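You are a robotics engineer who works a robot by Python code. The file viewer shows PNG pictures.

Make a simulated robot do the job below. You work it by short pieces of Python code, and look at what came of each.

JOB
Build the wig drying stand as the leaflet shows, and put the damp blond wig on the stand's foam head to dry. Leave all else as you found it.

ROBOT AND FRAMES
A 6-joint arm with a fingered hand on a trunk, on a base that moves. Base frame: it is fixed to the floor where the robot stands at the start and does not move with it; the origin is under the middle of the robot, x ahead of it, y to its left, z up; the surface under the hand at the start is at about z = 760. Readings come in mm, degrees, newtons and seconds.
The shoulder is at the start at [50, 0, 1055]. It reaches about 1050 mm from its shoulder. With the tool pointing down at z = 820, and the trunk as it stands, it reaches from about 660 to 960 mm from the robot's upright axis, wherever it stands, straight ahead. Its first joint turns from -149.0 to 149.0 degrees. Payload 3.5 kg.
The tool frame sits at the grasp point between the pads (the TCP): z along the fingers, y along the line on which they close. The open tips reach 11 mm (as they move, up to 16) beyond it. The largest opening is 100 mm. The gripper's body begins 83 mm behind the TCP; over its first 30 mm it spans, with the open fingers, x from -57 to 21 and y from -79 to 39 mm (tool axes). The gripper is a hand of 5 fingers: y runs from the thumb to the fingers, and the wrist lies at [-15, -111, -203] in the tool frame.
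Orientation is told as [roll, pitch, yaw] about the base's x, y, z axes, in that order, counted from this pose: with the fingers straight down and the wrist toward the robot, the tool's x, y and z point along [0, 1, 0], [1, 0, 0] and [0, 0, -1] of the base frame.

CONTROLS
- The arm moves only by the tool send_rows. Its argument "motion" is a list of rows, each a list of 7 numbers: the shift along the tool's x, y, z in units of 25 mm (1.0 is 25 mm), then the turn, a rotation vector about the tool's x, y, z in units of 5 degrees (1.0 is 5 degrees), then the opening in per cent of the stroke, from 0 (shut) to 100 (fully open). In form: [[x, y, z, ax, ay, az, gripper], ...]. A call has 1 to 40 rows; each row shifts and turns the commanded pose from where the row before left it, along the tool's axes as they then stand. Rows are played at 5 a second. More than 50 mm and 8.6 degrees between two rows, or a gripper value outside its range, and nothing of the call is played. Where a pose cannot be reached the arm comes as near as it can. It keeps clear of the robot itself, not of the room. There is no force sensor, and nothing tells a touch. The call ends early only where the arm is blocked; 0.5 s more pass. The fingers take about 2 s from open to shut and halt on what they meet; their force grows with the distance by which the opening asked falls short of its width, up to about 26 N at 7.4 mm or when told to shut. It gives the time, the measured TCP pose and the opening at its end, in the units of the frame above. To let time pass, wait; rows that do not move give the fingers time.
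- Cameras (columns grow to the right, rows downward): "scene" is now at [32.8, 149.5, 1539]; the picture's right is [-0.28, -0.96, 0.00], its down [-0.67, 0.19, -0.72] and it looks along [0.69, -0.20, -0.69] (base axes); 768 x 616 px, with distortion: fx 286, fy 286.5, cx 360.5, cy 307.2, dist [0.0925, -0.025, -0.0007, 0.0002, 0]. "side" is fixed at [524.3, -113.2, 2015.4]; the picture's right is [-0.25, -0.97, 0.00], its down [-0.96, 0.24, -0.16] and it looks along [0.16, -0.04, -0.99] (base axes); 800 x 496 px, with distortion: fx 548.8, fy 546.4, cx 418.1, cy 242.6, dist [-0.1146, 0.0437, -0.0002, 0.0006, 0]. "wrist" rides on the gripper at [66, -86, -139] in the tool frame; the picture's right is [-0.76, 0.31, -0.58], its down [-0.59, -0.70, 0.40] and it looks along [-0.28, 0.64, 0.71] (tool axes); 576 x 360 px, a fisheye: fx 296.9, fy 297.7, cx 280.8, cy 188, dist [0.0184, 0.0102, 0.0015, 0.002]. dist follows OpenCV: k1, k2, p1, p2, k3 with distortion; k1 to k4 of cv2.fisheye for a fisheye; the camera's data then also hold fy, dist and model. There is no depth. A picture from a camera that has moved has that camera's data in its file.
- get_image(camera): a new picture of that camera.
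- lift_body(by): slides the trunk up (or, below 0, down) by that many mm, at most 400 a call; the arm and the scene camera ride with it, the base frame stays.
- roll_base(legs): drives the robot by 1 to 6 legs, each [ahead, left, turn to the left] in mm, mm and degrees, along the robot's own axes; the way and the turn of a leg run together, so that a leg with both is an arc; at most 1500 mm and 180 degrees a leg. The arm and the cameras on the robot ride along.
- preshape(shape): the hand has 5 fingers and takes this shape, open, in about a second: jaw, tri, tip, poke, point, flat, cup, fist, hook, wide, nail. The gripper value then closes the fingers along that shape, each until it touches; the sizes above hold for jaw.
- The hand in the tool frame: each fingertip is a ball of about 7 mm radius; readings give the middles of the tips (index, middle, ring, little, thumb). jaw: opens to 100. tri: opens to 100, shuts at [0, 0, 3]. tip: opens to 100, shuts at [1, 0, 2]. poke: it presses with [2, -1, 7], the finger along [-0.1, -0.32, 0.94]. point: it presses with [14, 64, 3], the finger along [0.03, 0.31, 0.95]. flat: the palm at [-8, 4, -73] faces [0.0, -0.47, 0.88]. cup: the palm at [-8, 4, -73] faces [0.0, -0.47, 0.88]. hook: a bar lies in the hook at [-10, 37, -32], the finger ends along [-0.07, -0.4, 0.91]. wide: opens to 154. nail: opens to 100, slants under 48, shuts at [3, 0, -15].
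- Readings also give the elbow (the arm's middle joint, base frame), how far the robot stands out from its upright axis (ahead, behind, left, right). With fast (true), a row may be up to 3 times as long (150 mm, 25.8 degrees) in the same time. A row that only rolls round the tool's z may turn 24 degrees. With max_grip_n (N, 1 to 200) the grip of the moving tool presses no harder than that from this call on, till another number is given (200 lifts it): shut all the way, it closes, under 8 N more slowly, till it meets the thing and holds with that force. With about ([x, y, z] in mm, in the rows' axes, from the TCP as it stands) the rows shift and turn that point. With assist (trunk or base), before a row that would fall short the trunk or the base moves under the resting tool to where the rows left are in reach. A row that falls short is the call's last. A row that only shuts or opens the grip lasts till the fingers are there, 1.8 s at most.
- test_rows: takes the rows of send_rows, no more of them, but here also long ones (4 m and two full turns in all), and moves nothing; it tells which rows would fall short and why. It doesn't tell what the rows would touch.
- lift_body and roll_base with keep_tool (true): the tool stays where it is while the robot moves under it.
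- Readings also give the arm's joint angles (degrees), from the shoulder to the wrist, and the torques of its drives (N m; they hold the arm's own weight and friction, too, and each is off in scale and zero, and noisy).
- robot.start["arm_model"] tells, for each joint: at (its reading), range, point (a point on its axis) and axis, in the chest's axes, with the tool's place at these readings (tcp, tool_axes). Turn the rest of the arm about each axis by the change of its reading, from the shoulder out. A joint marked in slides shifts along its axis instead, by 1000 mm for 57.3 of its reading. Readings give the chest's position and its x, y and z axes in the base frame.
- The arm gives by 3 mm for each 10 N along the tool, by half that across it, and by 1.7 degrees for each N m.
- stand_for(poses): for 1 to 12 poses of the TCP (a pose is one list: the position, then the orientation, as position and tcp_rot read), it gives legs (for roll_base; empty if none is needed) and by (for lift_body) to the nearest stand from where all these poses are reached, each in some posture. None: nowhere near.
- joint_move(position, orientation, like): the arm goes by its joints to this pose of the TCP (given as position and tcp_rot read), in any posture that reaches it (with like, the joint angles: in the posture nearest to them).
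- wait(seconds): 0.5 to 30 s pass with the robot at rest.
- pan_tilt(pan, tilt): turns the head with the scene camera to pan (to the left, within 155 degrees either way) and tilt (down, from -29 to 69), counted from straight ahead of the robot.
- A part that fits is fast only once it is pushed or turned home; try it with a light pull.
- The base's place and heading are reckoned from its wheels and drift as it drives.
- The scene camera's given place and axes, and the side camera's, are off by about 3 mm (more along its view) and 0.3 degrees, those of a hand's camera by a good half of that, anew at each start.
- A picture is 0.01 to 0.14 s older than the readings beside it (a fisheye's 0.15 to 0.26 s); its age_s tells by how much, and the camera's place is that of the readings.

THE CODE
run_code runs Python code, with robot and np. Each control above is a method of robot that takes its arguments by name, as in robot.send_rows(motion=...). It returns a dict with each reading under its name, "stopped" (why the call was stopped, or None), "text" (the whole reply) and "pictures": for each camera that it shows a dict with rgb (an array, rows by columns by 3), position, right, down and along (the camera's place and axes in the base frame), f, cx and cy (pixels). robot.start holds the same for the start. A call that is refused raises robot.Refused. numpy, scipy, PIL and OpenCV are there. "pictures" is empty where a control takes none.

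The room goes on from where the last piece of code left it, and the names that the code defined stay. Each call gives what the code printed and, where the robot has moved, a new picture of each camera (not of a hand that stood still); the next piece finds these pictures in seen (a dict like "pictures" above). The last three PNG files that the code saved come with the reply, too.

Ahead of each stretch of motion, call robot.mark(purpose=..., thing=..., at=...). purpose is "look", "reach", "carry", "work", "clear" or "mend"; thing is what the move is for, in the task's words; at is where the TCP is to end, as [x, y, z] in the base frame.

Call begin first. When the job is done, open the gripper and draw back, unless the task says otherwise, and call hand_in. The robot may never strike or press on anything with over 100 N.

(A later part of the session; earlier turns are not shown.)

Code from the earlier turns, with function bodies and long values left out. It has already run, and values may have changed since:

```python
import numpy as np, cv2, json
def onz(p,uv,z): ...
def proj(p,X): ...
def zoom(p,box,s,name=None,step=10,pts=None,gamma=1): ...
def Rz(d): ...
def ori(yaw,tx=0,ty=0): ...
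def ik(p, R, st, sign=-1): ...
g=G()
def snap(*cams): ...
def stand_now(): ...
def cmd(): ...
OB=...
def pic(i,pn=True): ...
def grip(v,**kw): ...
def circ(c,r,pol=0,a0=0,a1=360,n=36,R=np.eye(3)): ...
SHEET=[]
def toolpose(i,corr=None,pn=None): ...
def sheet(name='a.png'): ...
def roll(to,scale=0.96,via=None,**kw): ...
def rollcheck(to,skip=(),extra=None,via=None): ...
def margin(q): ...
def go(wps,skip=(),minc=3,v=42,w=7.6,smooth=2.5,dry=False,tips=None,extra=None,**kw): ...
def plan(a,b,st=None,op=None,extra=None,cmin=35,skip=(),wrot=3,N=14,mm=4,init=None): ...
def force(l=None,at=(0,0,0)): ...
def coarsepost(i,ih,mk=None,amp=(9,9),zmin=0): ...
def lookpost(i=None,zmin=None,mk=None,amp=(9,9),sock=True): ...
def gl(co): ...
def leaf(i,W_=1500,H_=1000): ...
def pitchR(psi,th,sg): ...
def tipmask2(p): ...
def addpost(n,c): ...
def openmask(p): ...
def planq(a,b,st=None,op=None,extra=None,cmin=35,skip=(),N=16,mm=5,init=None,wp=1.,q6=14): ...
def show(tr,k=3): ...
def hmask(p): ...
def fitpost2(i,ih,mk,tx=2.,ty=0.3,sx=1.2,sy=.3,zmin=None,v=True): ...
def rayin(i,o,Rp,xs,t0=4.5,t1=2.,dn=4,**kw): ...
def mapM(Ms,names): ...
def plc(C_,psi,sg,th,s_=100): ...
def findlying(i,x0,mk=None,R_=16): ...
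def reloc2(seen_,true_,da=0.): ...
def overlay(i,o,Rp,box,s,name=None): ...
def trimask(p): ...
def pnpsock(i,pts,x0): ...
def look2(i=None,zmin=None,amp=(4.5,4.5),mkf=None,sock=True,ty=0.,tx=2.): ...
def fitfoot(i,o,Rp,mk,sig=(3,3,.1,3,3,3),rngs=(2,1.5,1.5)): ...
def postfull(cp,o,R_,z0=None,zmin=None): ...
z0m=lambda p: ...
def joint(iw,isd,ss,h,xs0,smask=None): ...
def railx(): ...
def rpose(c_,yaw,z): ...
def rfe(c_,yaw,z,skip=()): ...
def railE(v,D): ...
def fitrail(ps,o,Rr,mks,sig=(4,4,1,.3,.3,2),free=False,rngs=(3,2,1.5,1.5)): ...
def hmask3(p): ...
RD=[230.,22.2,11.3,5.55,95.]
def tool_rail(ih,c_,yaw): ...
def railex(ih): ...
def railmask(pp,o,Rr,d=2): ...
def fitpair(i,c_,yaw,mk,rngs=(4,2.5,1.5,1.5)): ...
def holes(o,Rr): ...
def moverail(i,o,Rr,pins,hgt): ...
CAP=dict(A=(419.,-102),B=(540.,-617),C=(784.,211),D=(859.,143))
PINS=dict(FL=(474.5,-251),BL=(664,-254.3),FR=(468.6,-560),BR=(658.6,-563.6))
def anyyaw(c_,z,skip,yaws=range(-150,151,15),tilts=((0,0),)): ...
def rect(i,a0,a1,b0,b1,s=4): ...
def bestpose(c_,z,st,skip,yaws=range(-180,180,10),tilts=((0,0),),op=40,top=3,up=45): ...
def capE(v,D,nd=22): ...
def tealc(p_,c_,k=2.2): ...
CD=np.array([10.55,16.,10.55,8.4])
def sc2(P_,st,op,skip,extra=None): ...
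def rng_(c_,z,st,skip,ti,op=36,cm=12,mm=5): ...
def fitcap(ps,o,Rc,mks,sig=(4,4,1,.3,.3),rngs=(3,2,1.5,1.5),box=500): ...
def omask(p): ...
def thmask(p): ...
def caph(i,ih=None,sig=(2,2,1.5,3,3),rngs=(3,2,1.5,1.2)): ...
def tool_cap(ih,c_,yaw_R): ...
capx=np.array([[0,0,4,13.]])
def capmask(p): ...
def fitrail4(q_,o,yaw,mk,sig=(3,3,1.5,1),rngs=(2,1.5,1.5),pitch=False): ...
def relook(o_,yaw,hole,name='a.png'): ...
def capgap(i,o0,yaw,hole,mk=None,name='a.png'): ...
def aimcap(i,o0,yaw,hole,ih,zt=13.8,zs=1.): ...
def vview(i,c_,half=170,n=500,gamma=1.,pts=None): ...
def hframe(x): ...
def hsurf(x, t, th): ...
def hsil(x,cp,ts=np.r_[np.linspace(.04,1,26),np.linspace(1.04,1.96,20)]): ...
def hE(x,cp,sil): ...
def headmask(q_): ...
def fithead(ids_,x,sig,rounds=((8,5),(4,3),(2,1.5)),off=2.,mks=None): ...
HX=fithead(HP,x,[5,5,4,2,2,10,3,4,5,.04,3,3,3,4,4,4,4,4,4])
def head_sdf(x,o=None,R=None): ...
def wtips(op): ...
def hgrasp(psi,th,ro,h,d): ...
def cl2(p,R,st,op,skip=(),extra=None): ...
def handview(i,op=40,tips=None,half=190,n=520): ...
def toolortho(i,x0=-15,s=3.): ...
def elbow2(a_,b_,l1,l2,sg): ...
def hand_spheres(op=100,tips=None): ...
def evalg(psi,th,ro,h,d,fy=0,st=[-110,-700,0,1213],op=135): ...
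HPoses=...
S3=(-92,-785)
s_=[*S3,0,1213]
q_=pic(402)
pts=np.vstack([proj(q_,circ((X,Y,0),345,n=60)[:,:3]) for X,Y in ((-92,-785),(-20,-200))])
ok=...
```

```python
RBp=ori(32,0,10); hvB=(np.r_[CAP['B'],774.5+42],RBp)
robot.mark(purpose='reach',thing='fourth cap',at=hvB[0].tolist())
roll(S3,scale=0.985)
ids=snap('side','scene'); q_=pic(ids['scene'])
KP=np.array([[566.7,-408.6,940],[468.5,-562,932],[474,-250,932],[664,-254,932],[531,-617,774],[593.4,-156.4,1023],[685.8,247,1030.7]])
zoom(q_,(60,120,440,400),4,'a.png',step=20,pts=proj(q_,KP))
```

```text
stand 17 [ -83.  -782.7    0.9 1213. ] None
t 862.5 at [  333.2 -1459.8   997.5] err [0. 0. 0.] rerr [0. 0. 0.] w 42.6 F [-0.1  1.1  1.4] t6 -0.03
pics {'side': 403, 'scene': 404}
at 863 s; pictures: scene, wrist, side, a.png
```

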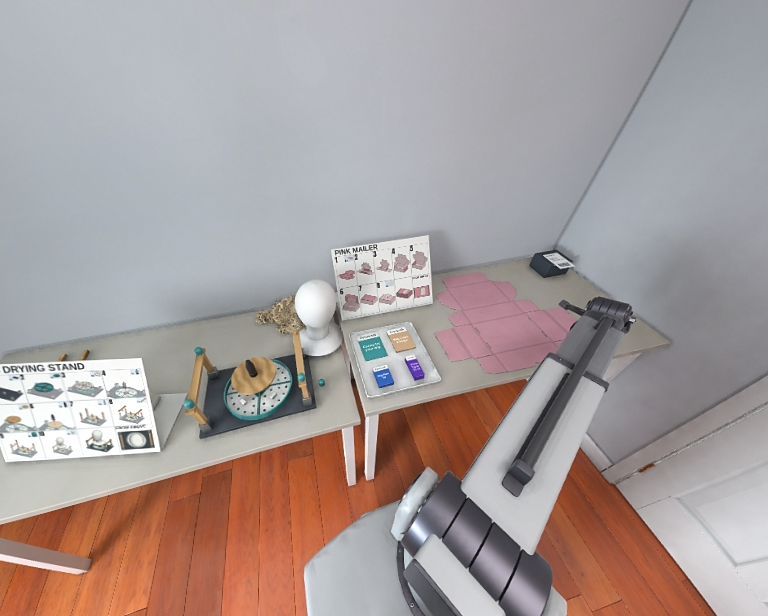

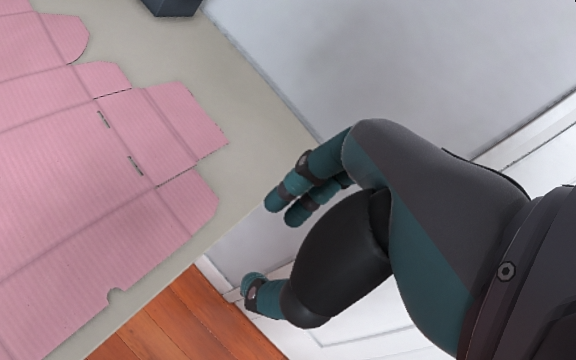

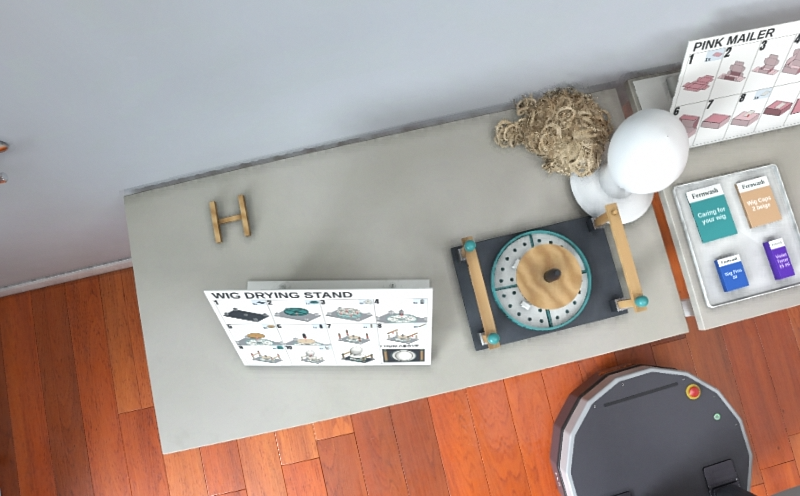

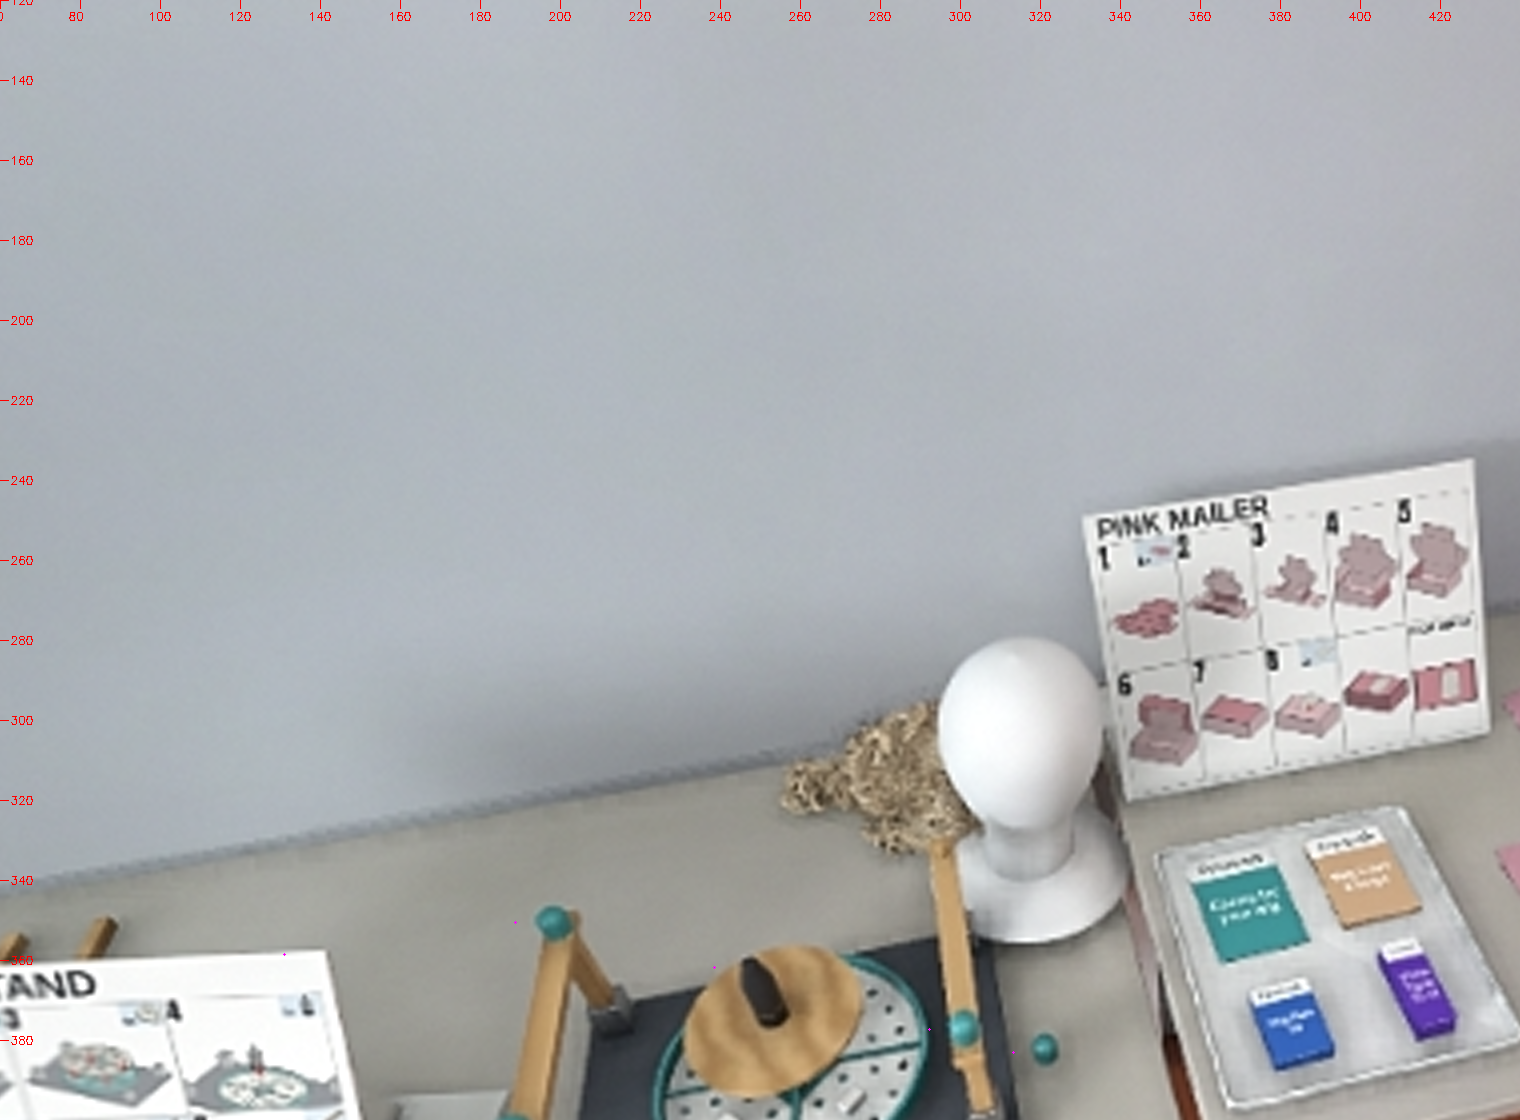

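```python
def blob(q_,u0,k=6):
    y0,x0=int(u0[1])-k,int(u0[0])-k; sub=q_['rgb'][y0:y0+2*k+1,x0:x0+2*k+1].astype(float); w=np.clip((sub[...,1]-sub[...,0])/(sub[...,1]+sub[...,0]+10)-.08,0,.12); yy,xx=np.mgrid[:2*k+1,:2*k+1]; return np.array([(w*xx).sum()/w.sum()+x0,(w*yy).sum()/w.sum()+y0])
def rigid(Sn,Tr):
    Sn,Tr=np.array(Sn)[:,:2],np.array(Tr)[:,:2]; a_,b_=Sn-Sn.mean(0),Tr-Tr.mean(0); da=np.degrees(np.arctan2((a_[:,0]*b_[:,1]-a_[:,1]*b_[:,0]).sum(),(a_*b_).sum())); print('shift',(Tr.mean(0)-Sn.mean(0)).round(1),'da %.2f'%da,'res',(a_@Rz(da+1e-9)[:2,:2].T-b_).round(1).tolist()); return Sn.mean(0),Tr.mean(0),da
zoom(q_,(130,320,350,445),7,'a.png',step=10)
Tr=[(664,-254,930),(468.5,-562,930),(531,-617,773),(474,-250,930),(593.4,-156.4,1025),(566.7,-408.6,940)]
Us=[blob(q_,(198,350)),blob(q_,(301,377)),blob(q_,(321,382)),blob(q_,(189,403)),(141.5,357.7),(247.3,360.3)]
Sn=[onz(q_,u,t[2]) for u,t in zip(Us,Tr)]; print(np.round(Us,1).tolist(),np.round(Sn).tolist()); rg=rigid(Sn,Tr)
```

```text
[[198.3, 350.5], [300.4, 377.0], [321.1, 382.1], [188.3, 403.6], [141.5, 357.7], [247.3, 360.3]] [[657.0, -281.0, 930.0], [464.0, -586.0, 930.0], [527.0, -645.0, 773.0], [468.0, -279.0, 930.0], [586.0, -184.0, 1025.0], [565.0, -434.0, 940.0]]
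shift [ 5.  26.7] da -0.31 res [[-0.8, -1.3], [-0.5, 3.7], [-0.0, -1.2], [-0.3, -1.4], [-0.9, -0.7], [2.7, 1.0]]
at 863 s; pictures: a.png
```

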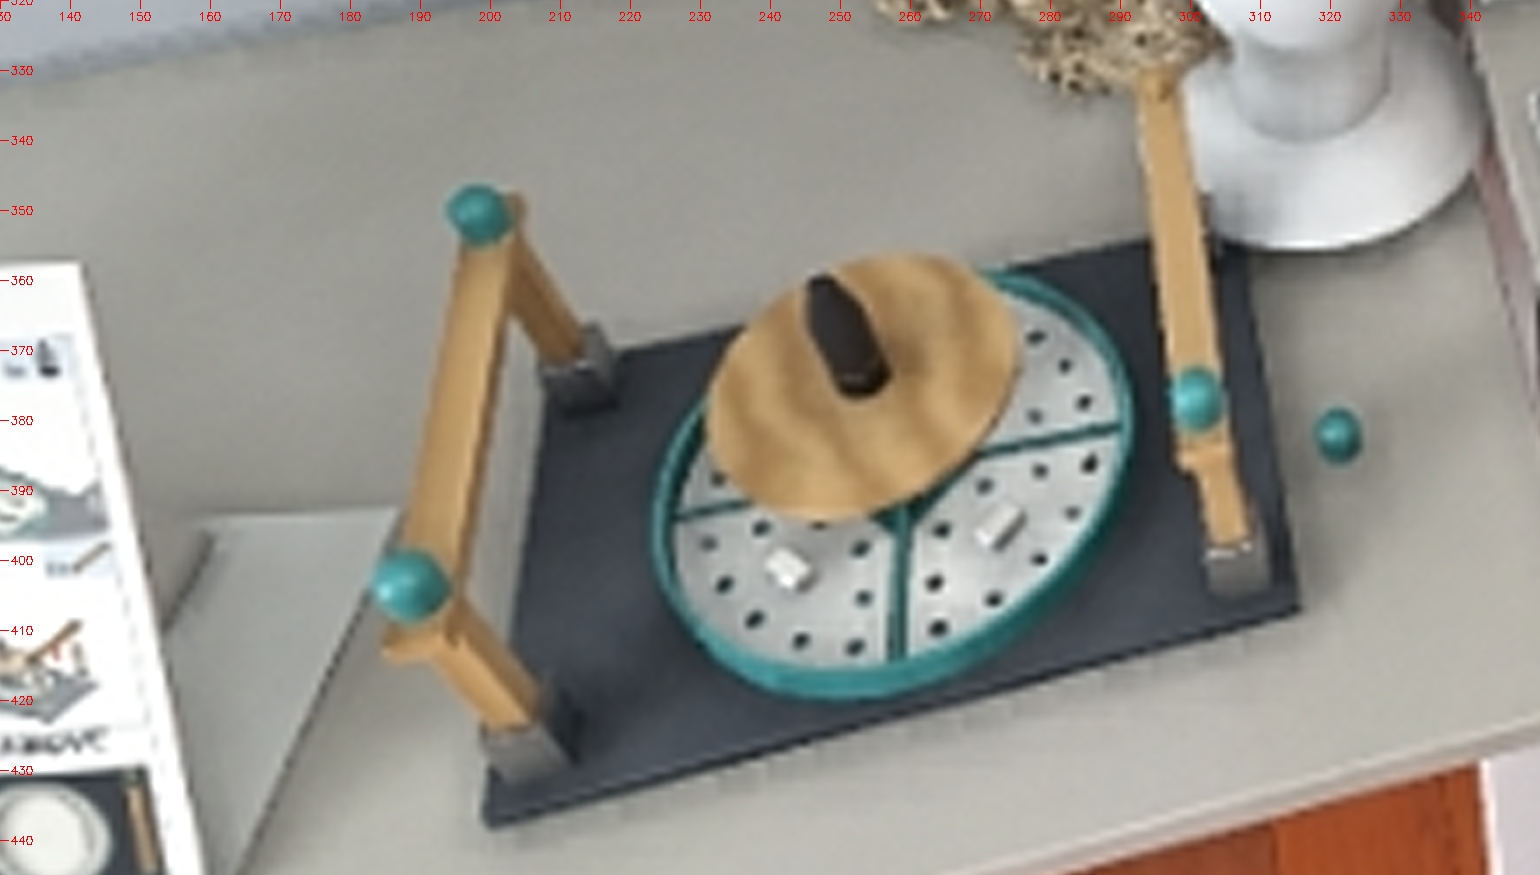

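```python
reloc2(*rg); st=stand_now(); print([int(margin(ik(p,R,st)[0])) for p,R in HPoses],[int(ik(p,R,st)[0][4]) for p,R in HPoses])
hvB=(np.r_[np.array(CAP['B'])+[0,-12],774.5+55],RBp)
wp=plan(cmd(),hvB,op=42,cmin=45,skip=('table','capB'),N=18)
g.hold=2; W_=[(a_,b_,42) for a_,b_ in wp]; tr=go(W_,skip=('table','capB'),dry=True); show(tr,2)
```

```text
corr [12.07 27.65 -2.4 ] stand [ -80.1 -752.5    0.6 1213. ]
[19, 16, 17, 15, 7, 21, 0] [-135, -142, -146, -148, -129, -139, -137]
plan cost 0.2 viol 0.0 [ 23.  -5. -10.  -8.   5. -14.  -4.  -1.  13.   1.   6.  -0.  -1.  -5.   2.]
rows 25 margin 3.7 jump 6 qmin [ -2.  69.   0.   1. -10. -54. -46.] qmax [ 61.  87.   0.   9.  36. -41.  14.] {'sockets': 65, 'railR': 32, 'capFR': 58, 'tray2': 57, 'boxes2': 41}
[[334, -1424, 996], [349, -1363, 982], [370, -1285, 962], [395, -1210, 937], [423, -1135, 913], [450, -1059, 895], [474, -979, 889], [492, -898, 889], [505, -816, 884], [516, -736, 868], [527, -660, 842], [531, -629, 830], [531, -629, 830]]
[[-10, -44, 14], [-3, -43, 5], [5, -42, -6], [10, -42, -14], [12, -43, -17], [12, -46, -19], [14, -50, -20], [17, -54, -23], [22, -54, -27], [28, -51, -34], [33, -47, -43], [36, -45, -46], [36, -45, -46]]
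at 863 s; pictures: none, as the robot has not moved
```

```python
go(W_,skip=('table','capB'),minc=25)
ids=snap('wrist','side'); i=ids['wrist']; p_=pic(i)
RRc=np.array([563.6,-562.5,916.5]); E=railE(np.array(p_['position'])-RRc,RD); X_=RRc+E[:,:3]@Rz(-1.1).T
zoom(p_,(0,0,400,360),3.5,'a.png',step=20,pts=np.vstack([proj(p_,X_),proj(p_,np.r_[CAP['B'],760.5]+capE(np.array(p_['position'])-np.r_[CAP['B'],760.5],CD)[:,:3]),proj(p_,hE(HX,np.array(p_['position']),hsil(HX,np.array(p_['position'])))[:,:3])]),gamma=1)
```

```text
rows 25 margin 3.7 jump 6 qmin [ -2.  69.   0.   1. -10. -54. -46.] qmax [ 61.  87.   0.   9.  36. -41.  14.] {'sockets': 65, 'railR': 32, 'capFR': 58, 'tray2': 57, 'boxes2': 41}
t 868.4 at [ 530.2 -630.7  826.1] err [-0.8 -1.7 -3.4] rerr [-0.16  0.25 -0.1 ] w 42.6 F [ 1.7  1.8 -3.3] t6 -0.0
pics {'wrist': 405, 'side': 406}
at 868 s; pictures: scene, wrist, side, a.png
```

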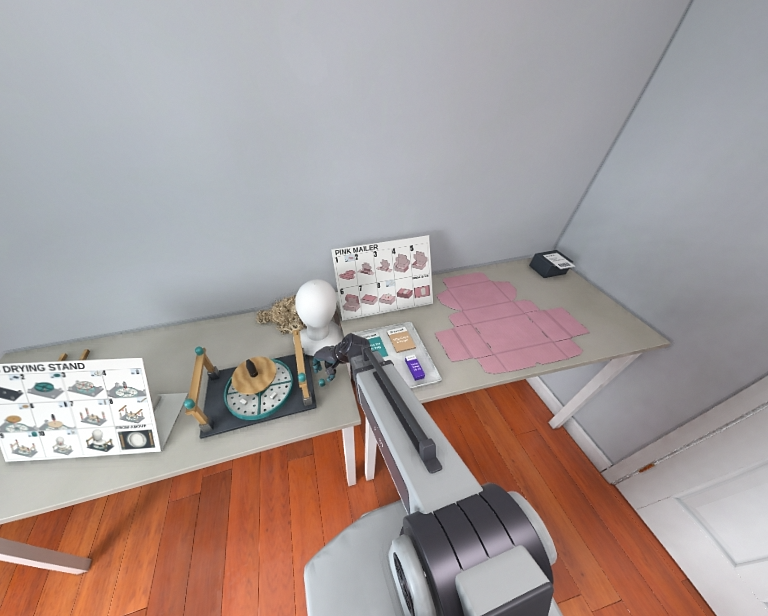

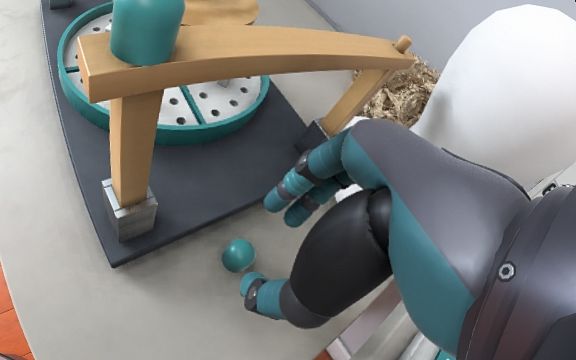

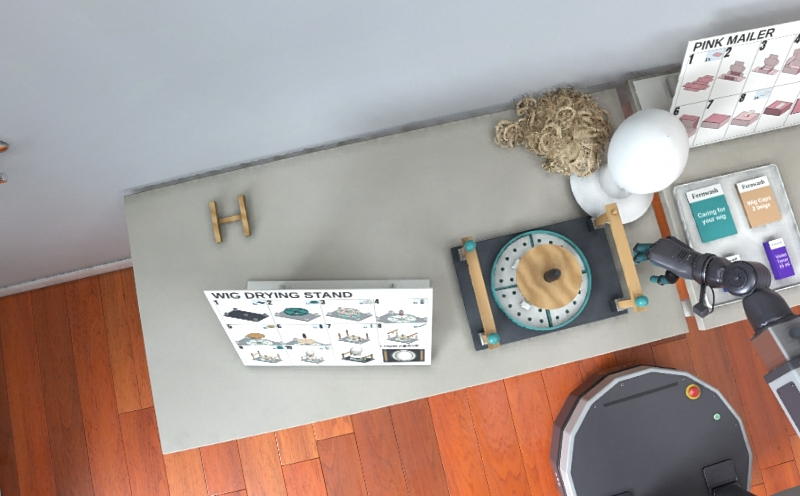

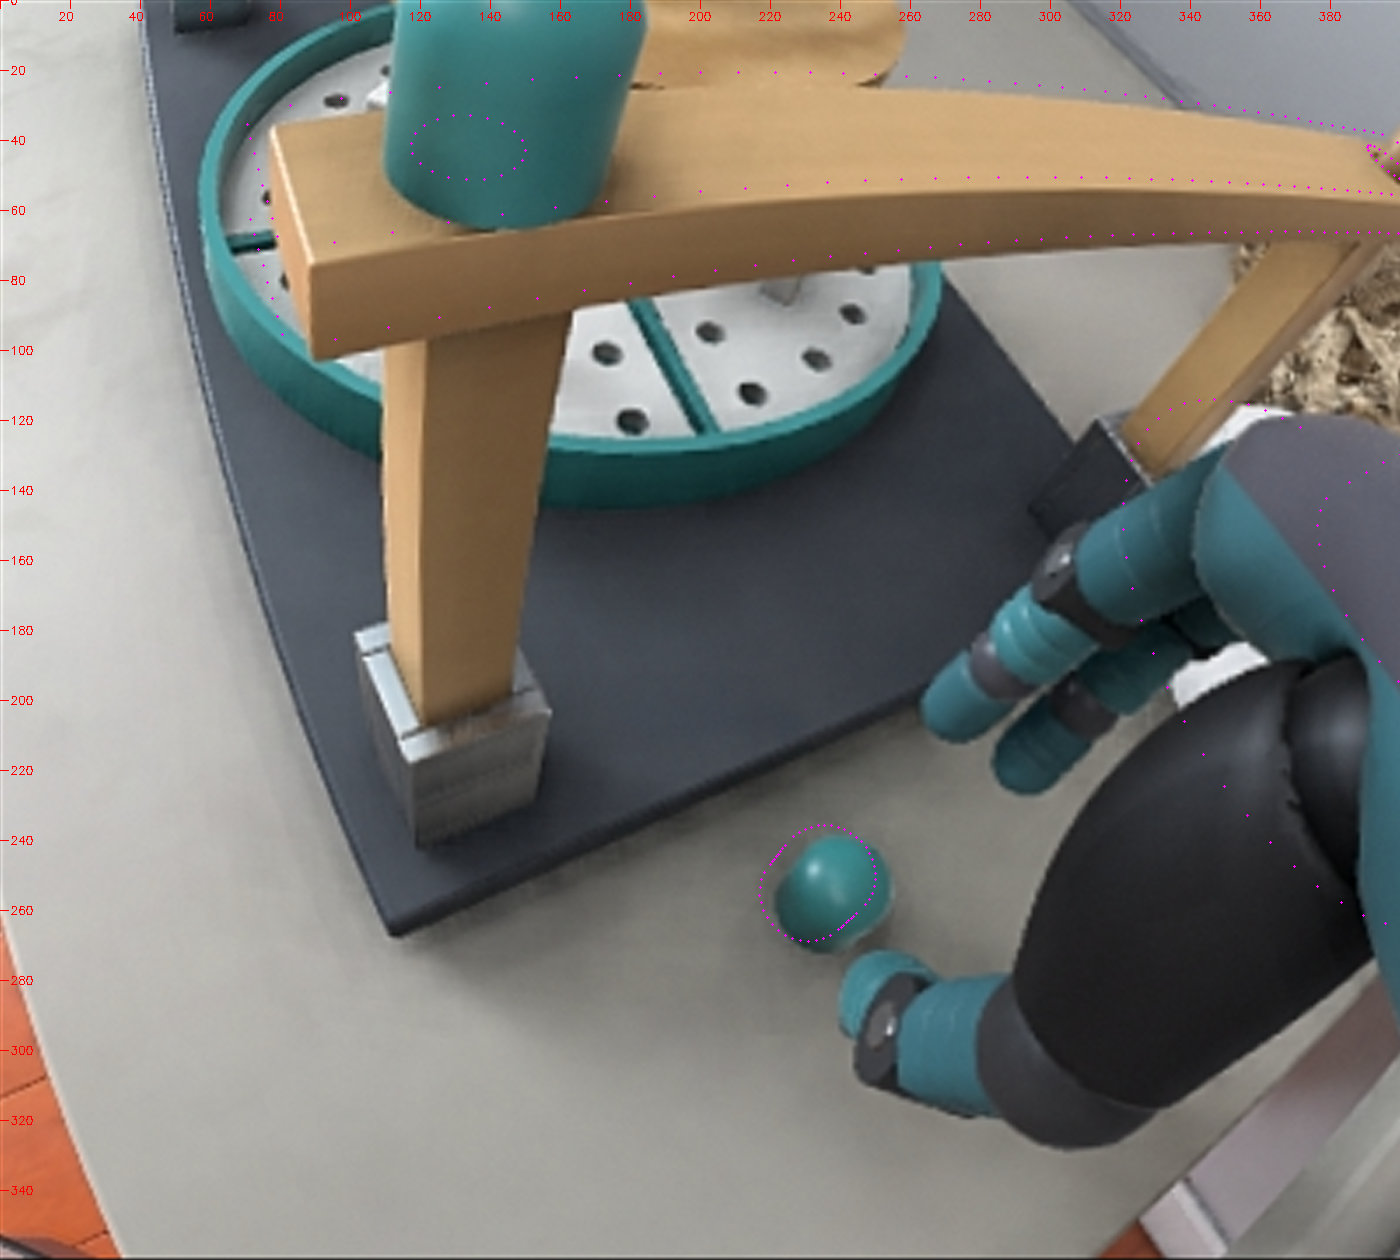

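```python
m=omask(p_).copy(); cv2.rectangle(m,(106,0),(190,68),1,-1); cv2.circle(m,(402,45),14,1,-1)
SHEET.clear(); o5,R5=fitrail4(p_,RRc+[1.5,-2.5,0],-1.1,m,sig=(4,4,3,1),rngs=(6,4,2.5,1.5,1.5))
cB=tealc(p_,onz(p_,[238,255],774),1.3); oB,_=fitcap([p_],np.r_[cB[:2],760.5],np.eye(3),[omask(p_)],sig=(4,4,.7,.3,.3),rngs=(4,3,2,1.5),box=800); sheet()
```

```text
rail [ 566.23 -564.16  915.56] yaw -1.18 [] n 128 rms 0.42 [0.07 0.23 0.2  0.04]
cap [ 532.51 -621.14  760.74] lean [-0.1  0.4] n 53 rms 0.38 [0.29 0.13 0.61 0.5  0.33]
at 868 s; pictures: a.png
```

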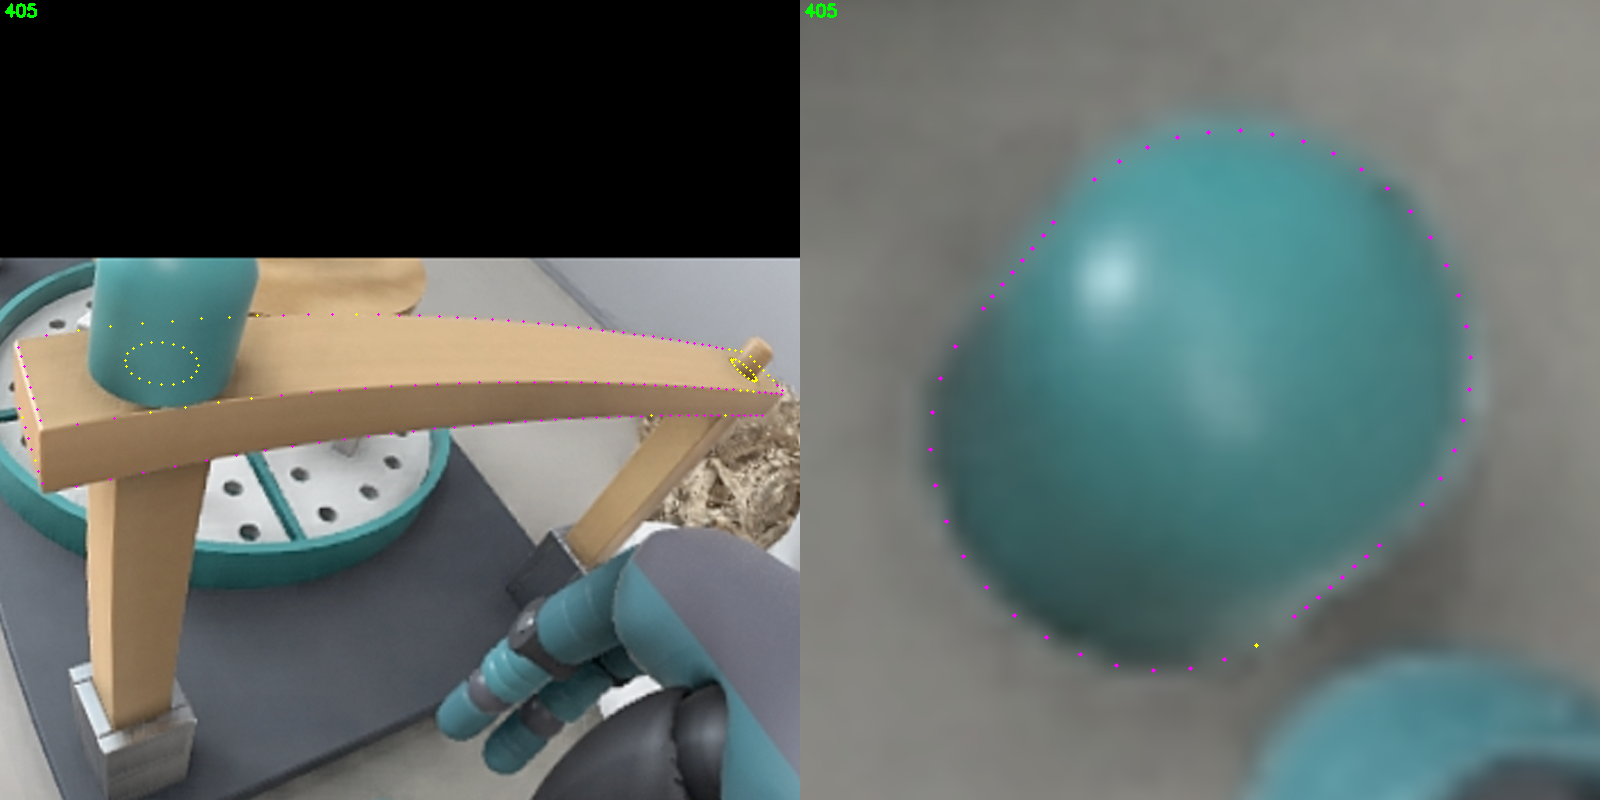

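```python
reloc2((549.4,-592.6),(547.3,-589.8),0); oB=oB+[-2.1,2.8,0]
p,R=cmd(); T,Rm=toolpose(i); tg=np.r_[oB[:2]+(p-T)[:2]*.5,773.5]-RBp@[-.4,-1.2,3.3]; print(tg)
robot.mark(purpose='reach',thing='fourth cap',at=tg.tolist())
g.hold=1; go([(tg+[0,-1,24],RBp,40),(tg,RBp,38,10)],skip=('table','capB'))
i=snap('wrist')['wrist']; p_=pic(i); SHEET.clear(); o,_=fitcap([p_],oB,np.eye(3),[thmask(p_)],sig=(4,4,1.5,.3,.3),rngs=(4,3,2,1.5),box=800); sheet(); T,Rm=toolpose(i); print(Rm.T@(o+[0,0,10.5]-T))
```

```text
corr [ 9.97 30.45 -2.4 ] stand [ -82.3 -748.1    0.6 1213.2]
[ 531.93 -617.    776.82]
rows 7 margin 17.1 jump 1 qmin [ -3.  64.   0.   3.  36. -45. -50.] qmax [ -2.  69.   0.   4.  39. -41. -47.] {'head': 58, 'tray': 63, 'sockets': 54, 'postBR': 68, 'postFR': 43, 'railR': 29, 'capFR': 38}
t 869.9 at [ 531.  -618.1  774.7] err [-0.9 -1.1 -2.1] rerr [-0.16  0.25 -0.1 ] w 39.1 F [ 0.6  0.6 -2. ] t6 0.02
pics {'wrist': 407}
cap [ 529.06 -616.55  762.45] lean [-0.   0.1] n 40 rms 0.43 [0.55 0.18 0.87 0.33 0.3 ]
[ 2.01 -0.8   2.13]
at 870 s; pictures: scene, wrist, side, a.png
```

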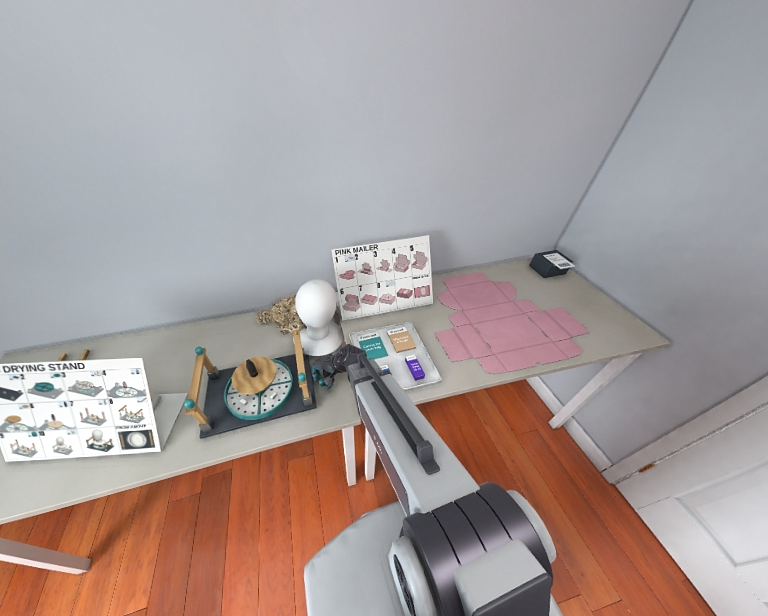

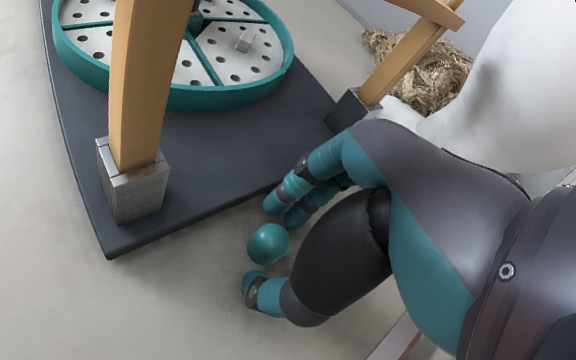

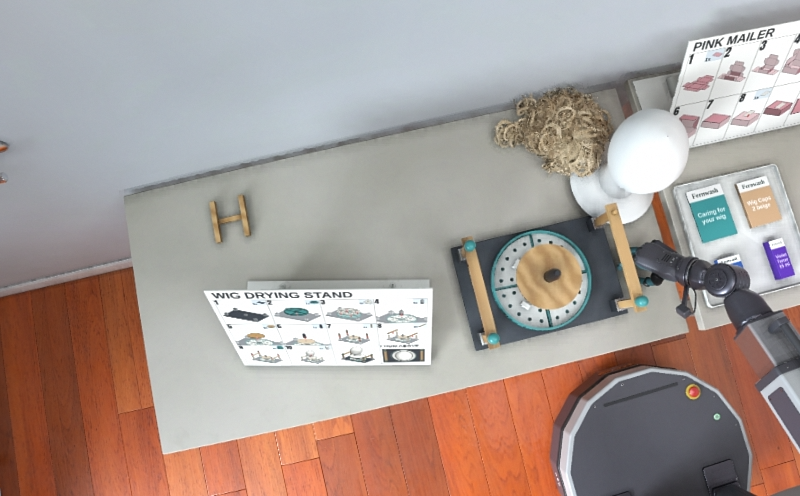

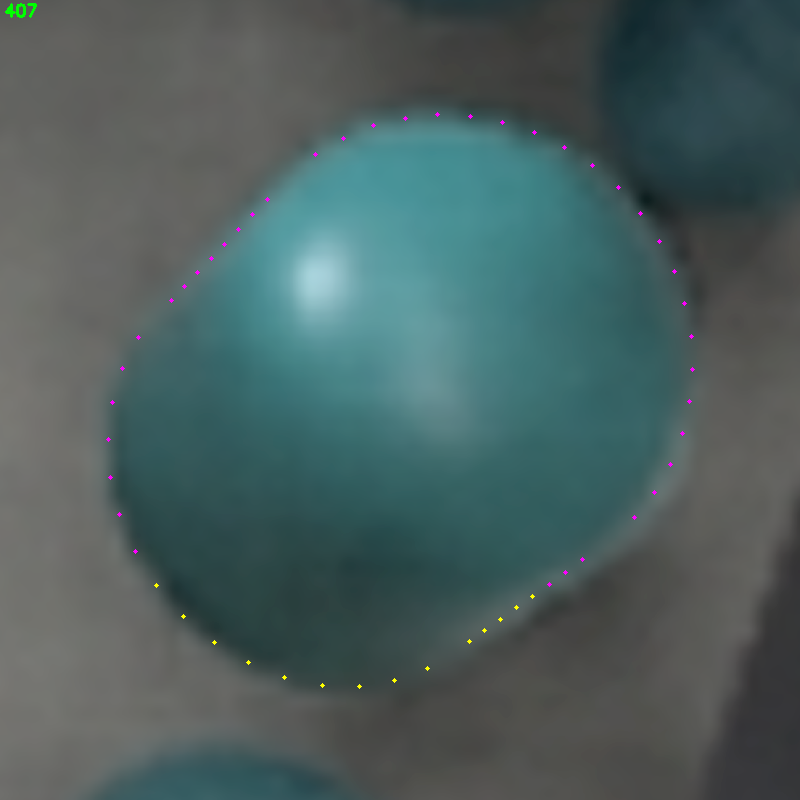

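```python
grip(0,max_grip_n=8)
i=snap('wrist')['wrist']; p_=pic(i); SHEET.clear(); T,Rm=toolpose(i); o,Rc,g.ihc=caph(i,(Rm.T@(o-T),Rm.T),sig=(3,3,1,.5,.5),rngs=(4,2.5,1.5,1.2)); sheet()
OB.pop('capB',None); p,R=cmd(); up=(p+[0,-8,40],R); st=stand_now()
for yw in (-120,-115,-110,-105):
    pl=tool_cap(g.ihc,np.r_[PINS['BR'],929+24],ori(yw,0,10)); print(yw,[sc2([(pl[0]+[0,0,z],pl[1])],st,34,('postBR','railR')) for z in (0,-20,-44)],ik(pl[0],pl[1],st)[0].round(0))
RBR=ori(-112,0,10); pl=tool_cap(g.ihc,np.r_[PINS['BR'],929+24],RBR)
wp=plan(up,pl,op=20,extra=capx,cmin=32,N=22,skip=('table',))
g.hold=2; W_=[(p+[0,0,12],R,0,6),(up[0],R,0,20)]+[(a_,b_,0) for a_,b_ in wp]
tr=go(W_,skip=('table',),extra=capx,dry=True); show(tr,2)
```

```text
t 871.8 at [ 531.  -618.2  774.9] err [-0.9 -1.2 -1.9] rerr [-0.16  0.25 -0.1 ] w 16.6 F [ 0.9  0.8 -2.2] t6 0.02
  tips [[9.5, 13.0, 3.1], [-9.0, 11.3, 3.4], [-23.9, -18.2, -45.6], [-32.0, -17.6, -55.3], [0.8, -16.8, 2.8]]
pics {'wrist': 408}
cap [ 526.08 -617.34  766.16] lean [-0.3 -0.7] n 37 rms 0.37 [0.6  0.28 0.94 0.85 0.62]
  in hand [ 1.76 -3.65  9.2 ] axis [ 9.5 -0.9]
-120 ['  4.8 head     27', '  6.1 head     30', '  7.6 head     31'] [ -23.   86.    0.   16.  -30. -110.  142.]
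-115 ['  7.2 head     23', '  8.5 head     27', ' 10.0 head     29'] [ -23.   86.    0.   16.  -32. -108.  138.]
-110 ['  9.8 head     20', ' 11.1 head     23', ' 12.6 head     26'] [ -23.   86.    0.   15.  -33. -105.  134.]
-105 [' 12.5 head     17', ' 13.8 head     20', ' 15.3 head     22'] [ -24.   86.    0.   15.  -35. -103.  130.]
plan cost 0.6 viol 0.2 [  5. -28.  23.  10.  12. -15.  -9.  12.   9.  11.   0.  -8.  10.  -2.  -2.]
rows 29 margin 8.7 jump 16 qmin [ -24.   64.    0.    2.  -40. -106.  -50.] qmax [ -2.  86.   0.  15.  39. -28. 136.] {'head': 23, 'sockets': 52, 'postBR': 16, 'postFR': 43, 'railR': 28, 'capFR': 38}
[[532, -617, 778], [532, -618, 789], [534, -622, 815], [541, -614, 832], [552, -608, 846], [567, -609, 859], [584, -619, 872], [599, -630, 889], [608, -634, 911], [609, -625, 937], [611, -605, 960], [622, -585, 970], [644, -571, 966], [654, -566, 962], [654, -566, 962]]
[[39, -41, -50], [38, -42, -49], [38, -42, -46], [39, -37, -35], [36, -31, -18], [24, -28, 8], [3, -31, 39], [-14, -42, 65], [-26, -56, 82], [-35, -72, 95], [-39, -87, 107], [-39, -97, 119], [-35, -104, 131], [-33, -106, 136], [-33, -106, 136]]
at 872 s; pictures: scene, wrist, side, a.png
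```

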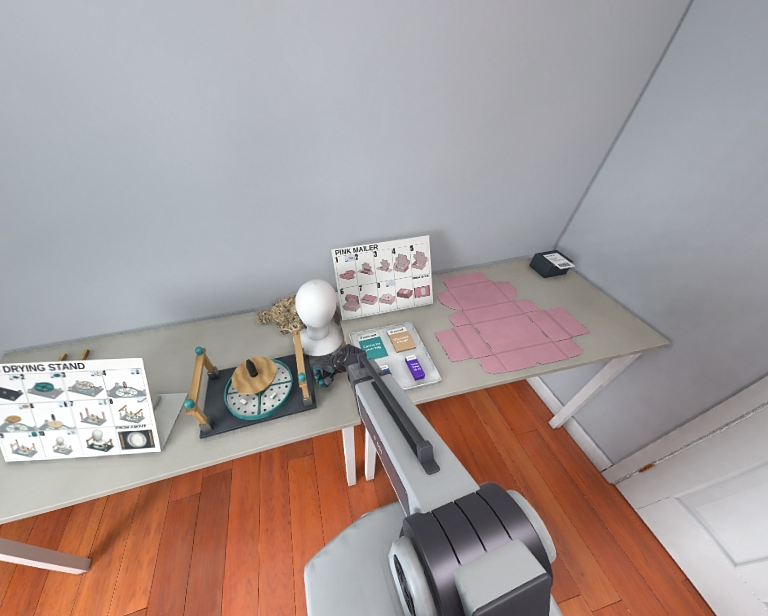

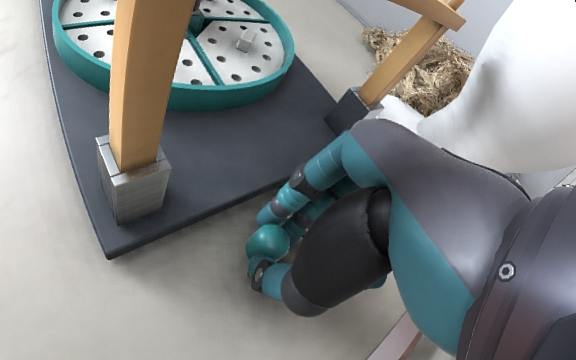

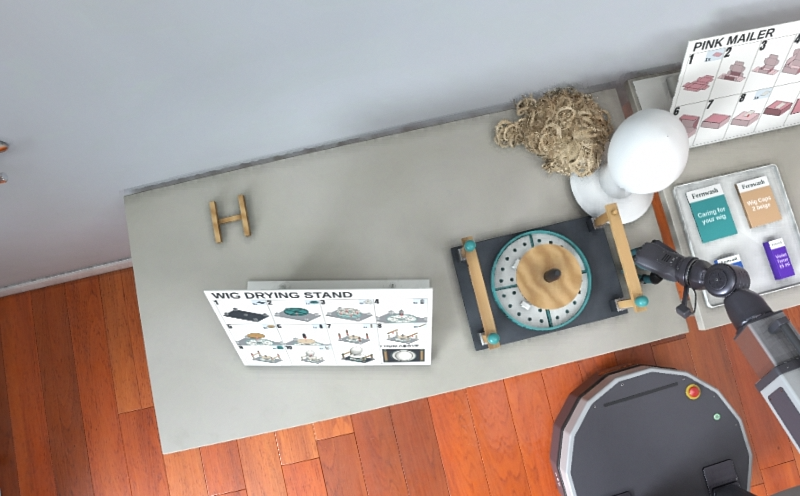

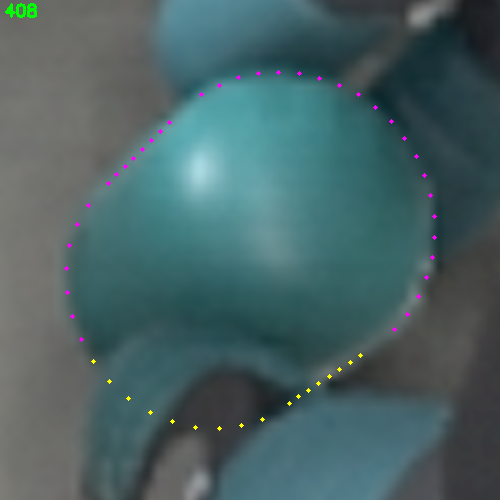

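```python
g.ihc=(np.array([-1.5,-1.3,14.2]),g.ihc[1]); pl=tool_cap(g.ihc,np.r_[PINS['BR'],929+26],RBR)
wp=plan(up,pl,op=20,extra=capx,cmin=36,N=22,skip=('table',))
g.hold=2; W_=[(p+[0,0,12],R,0,6),(up[0],R,0,20)]+[(a_,b_,0) for a_,b_ in wp]
robot.mark(purpose='carry',thing='fourth cap',at=[*PINS['BR'],931])
go(W_,skip=('table',),extra=capx,minc=15); print(g.last['fingertips'])
ids=snap('wrist','side'); i=ids['wrist']; p_=pic(i)
SHEET.clear(); o,Rc,ih2=caph(i,rngs=(4,2.5,1.5,1.2))
mv,o_,Rr=aimcap(i,np.array([564.,-561.5,916]),-1.2,1,ih2,zt=14.2)
```

```text
plan cost 0.4 viol 0.1 [-10. -29.  48.  12. -16. -10.  -7.   6.   2.  -4.   2.  -8.   1.  -5.  -1.]
rows 28 margin 4.5 jump 16 qmin [ -25.   64.    0.    1.  -39. -107.  -50.] qmax [ -2.  87.   0.  16.  39. -31. 135.] {'head': 22, 'sockets': 52, 'postBR': 23, 'postFR': 43, 'railR': 32, 'capFR': 38}
t 877.6 at [ 656.1 -565.9  967. ] err [-1.1 -1.5 -2.2] rerr [0.07 0.19 0.1 ] w 13.9 F [-0.4 -0.3  0.1] t6 -0.02
[[7.7, 13.3, 3.5], [-8.8, 10.7, 4.5], [-23.2, -19.1, -55.4], [-32.6, -17.3, -63.2], [-0.3, -16.6, 2.3]]
pics {'wrist': 409, 'side': 410}
cap [ 658.81 -563.76  953.73] lean [-0.7 -2.5] n 36 rms 0.36 [0.53 0.23 1.08 0.91 1.88]
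  in hand [-0.56 -3.   13.37] axis [10.   2.6]
rail [ 562.67 -559.99  914.98] yaw -1.25 [] n 47 rms 0.38 [0.3  0.31 1.1  0.07]
cap [ 658.99 -563.48  954.16] lean [-0.7 -2.8] n 37 rms 0.37 [0.52 0.25 0.88 0.88 1.59]
hole [ 657.6 -562.1  915. ] cap [ 659.  -563.5  954.2] -> [ 658.4 -564.   952.8] move [ -0.8   2.  -37.8]
at 878 s; pictures: scene, wrist, side, a.png
```

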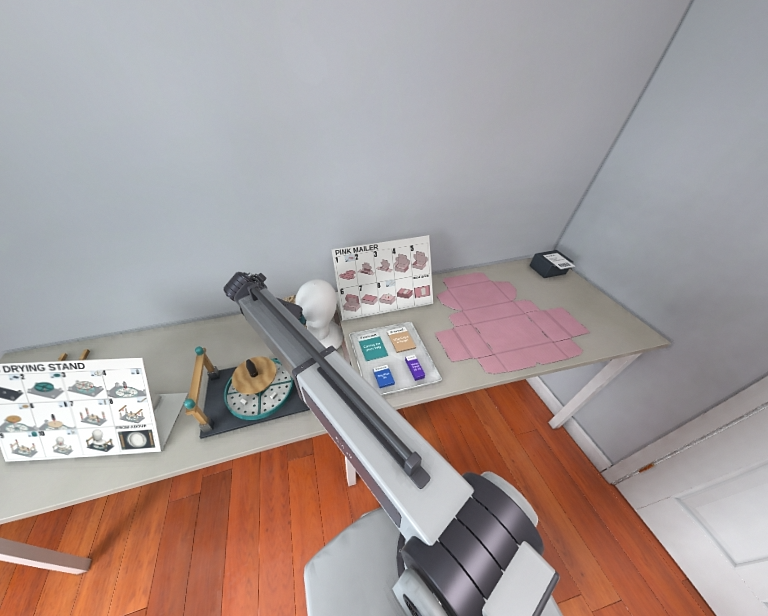

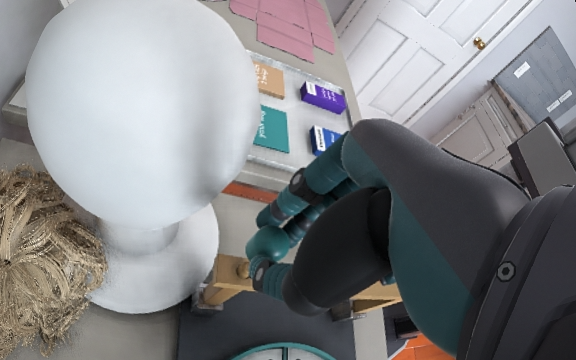

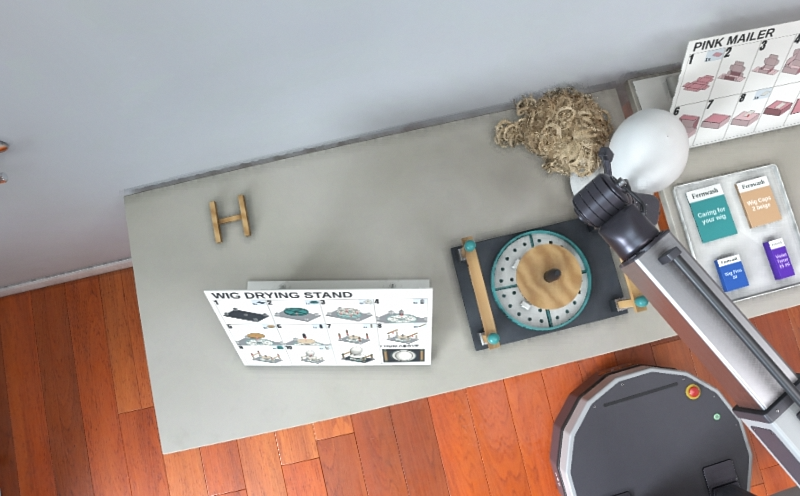

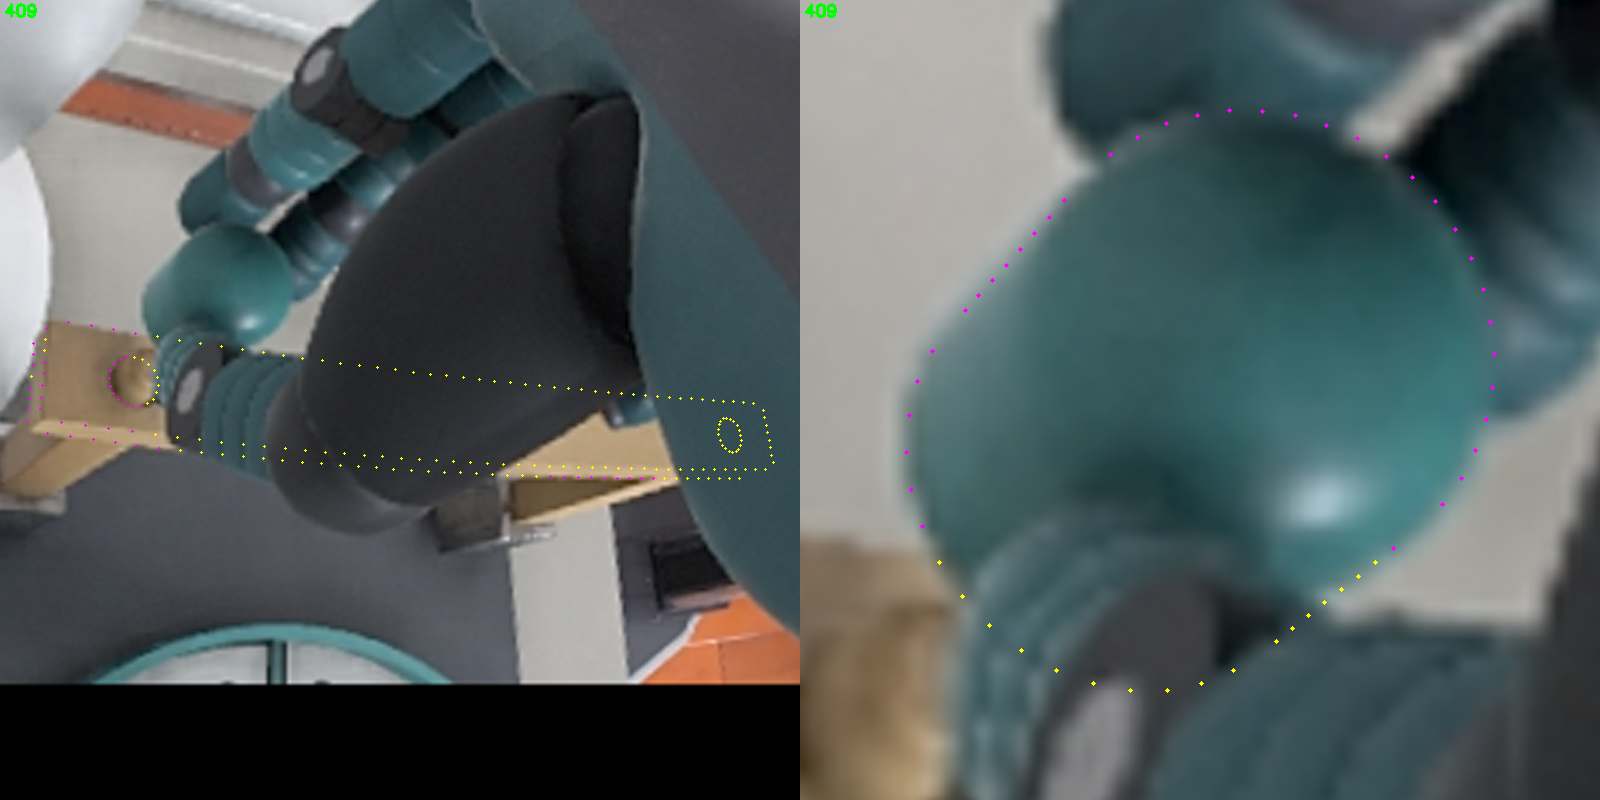

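```python
p,R=cmd(); q0=np.r_[p[:2]+[-.6,2.1],0]
g.hold=1; go([(q0+[0,0,948],R,0,10),(q0+[0,0,936.5],R,0,3)],skip=('table','postBR','railR')); print(g.last['fingertips'])
i3,o3,Rr3=relook(o_,-1.2,1)
F_=force()[0]; assert np.abs(F_).max()<3.5,F_
robot.mark(purpose='work',thing='fourth cap',at=np.r_[q0[:2],929].tolist())
g.hold=2; go([(q0+[0,0,923],R,0,2.2)],skip=('table','postBR','railR'),max_grip_n=13); print(g.last['fingertips'])
i4,o3,Rr3=relook(o3,-1.2,1,'b.png')
```

```text
rows 10 margin 8.4 jump 1 qmin [ -24.   84.    0.   15.  -33. -107.  135.] qmax [ -23.   86.    0.   16.  -32. -105.  137.] {'head': 22}
t 879.7 at [ 655.1 -563.4  934.2] err [-1.5 -1.  -2.3] rerr [0.07 0.19 0.1 ] w 14.0 F [-0.  -0.  -0.1] t6 -0.01
[[7.7, 13.3, 3.5], [-8.8, 10.7, 4.5], [-23.2, -19.1, -55.4], [-32.6, -17.3, -63.2], [-0.3, -16.6, 2.3]]
pics {'wrist': 411}
rail [ 561.67 -560.01  914.55] yaw -1.17 [] n 20 rms 0.49 [0.42 1.29 1.44 0.64]
cap [ 658.56 -560.64  920.69] lean [-3.9 -1.7] n 38 rms 0.42 [0.61 0.26 1.18 0.94 2.21]
hole [ 656.7 -561.9  914.6] cap-hole [1.9 1.3 6.1] cap slip [ 0.7 -0.7 -0.8] if unslipped [1.3 2.  6.9]
rows 11 margin 10.3 jump 0 qmin [ -24.   83.    0.   16.  -32. -105.  137.] qmax [ -24.   84.    0.   16.  -32. -104.  137.] {'head': 25}
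t 882.0 at [ 654.3 -564.   928.9] err [-2.3 -1.7  5.9] rerr [-0.   0.   0.1] w 12.9 F [ 0.7  0.8 20.1] t6 -0.22
[[7.5, 10.8, 2.6], [-9.0, 9.8, 3.2], [-23.2, -19.1, -55.4], [-32.0, -17.0, -62.1], [-0.3, -16.6, 2.3]]
pics {'wrist': 412}
rail [ 559.82 -558.74  914.21] yaw -1.09 [] n 19 rms 0.68 [0.39 1.29 1.33 0.64]
cap [ 656.81 -558.77  919.91] lean [-1.2  1.1] n 36 rms 0.37 [0.76 0.34 1.3  1.05 2.05]
hole [ 654.8 -560.6  914.2] cap-hole [2.  1.8 5.7] cap slip [1.  0.2 2.5] if unslipped [1.  1.6 3.2]
at 882 s; pictures: scene, wrist, side, a.png, b.png
```

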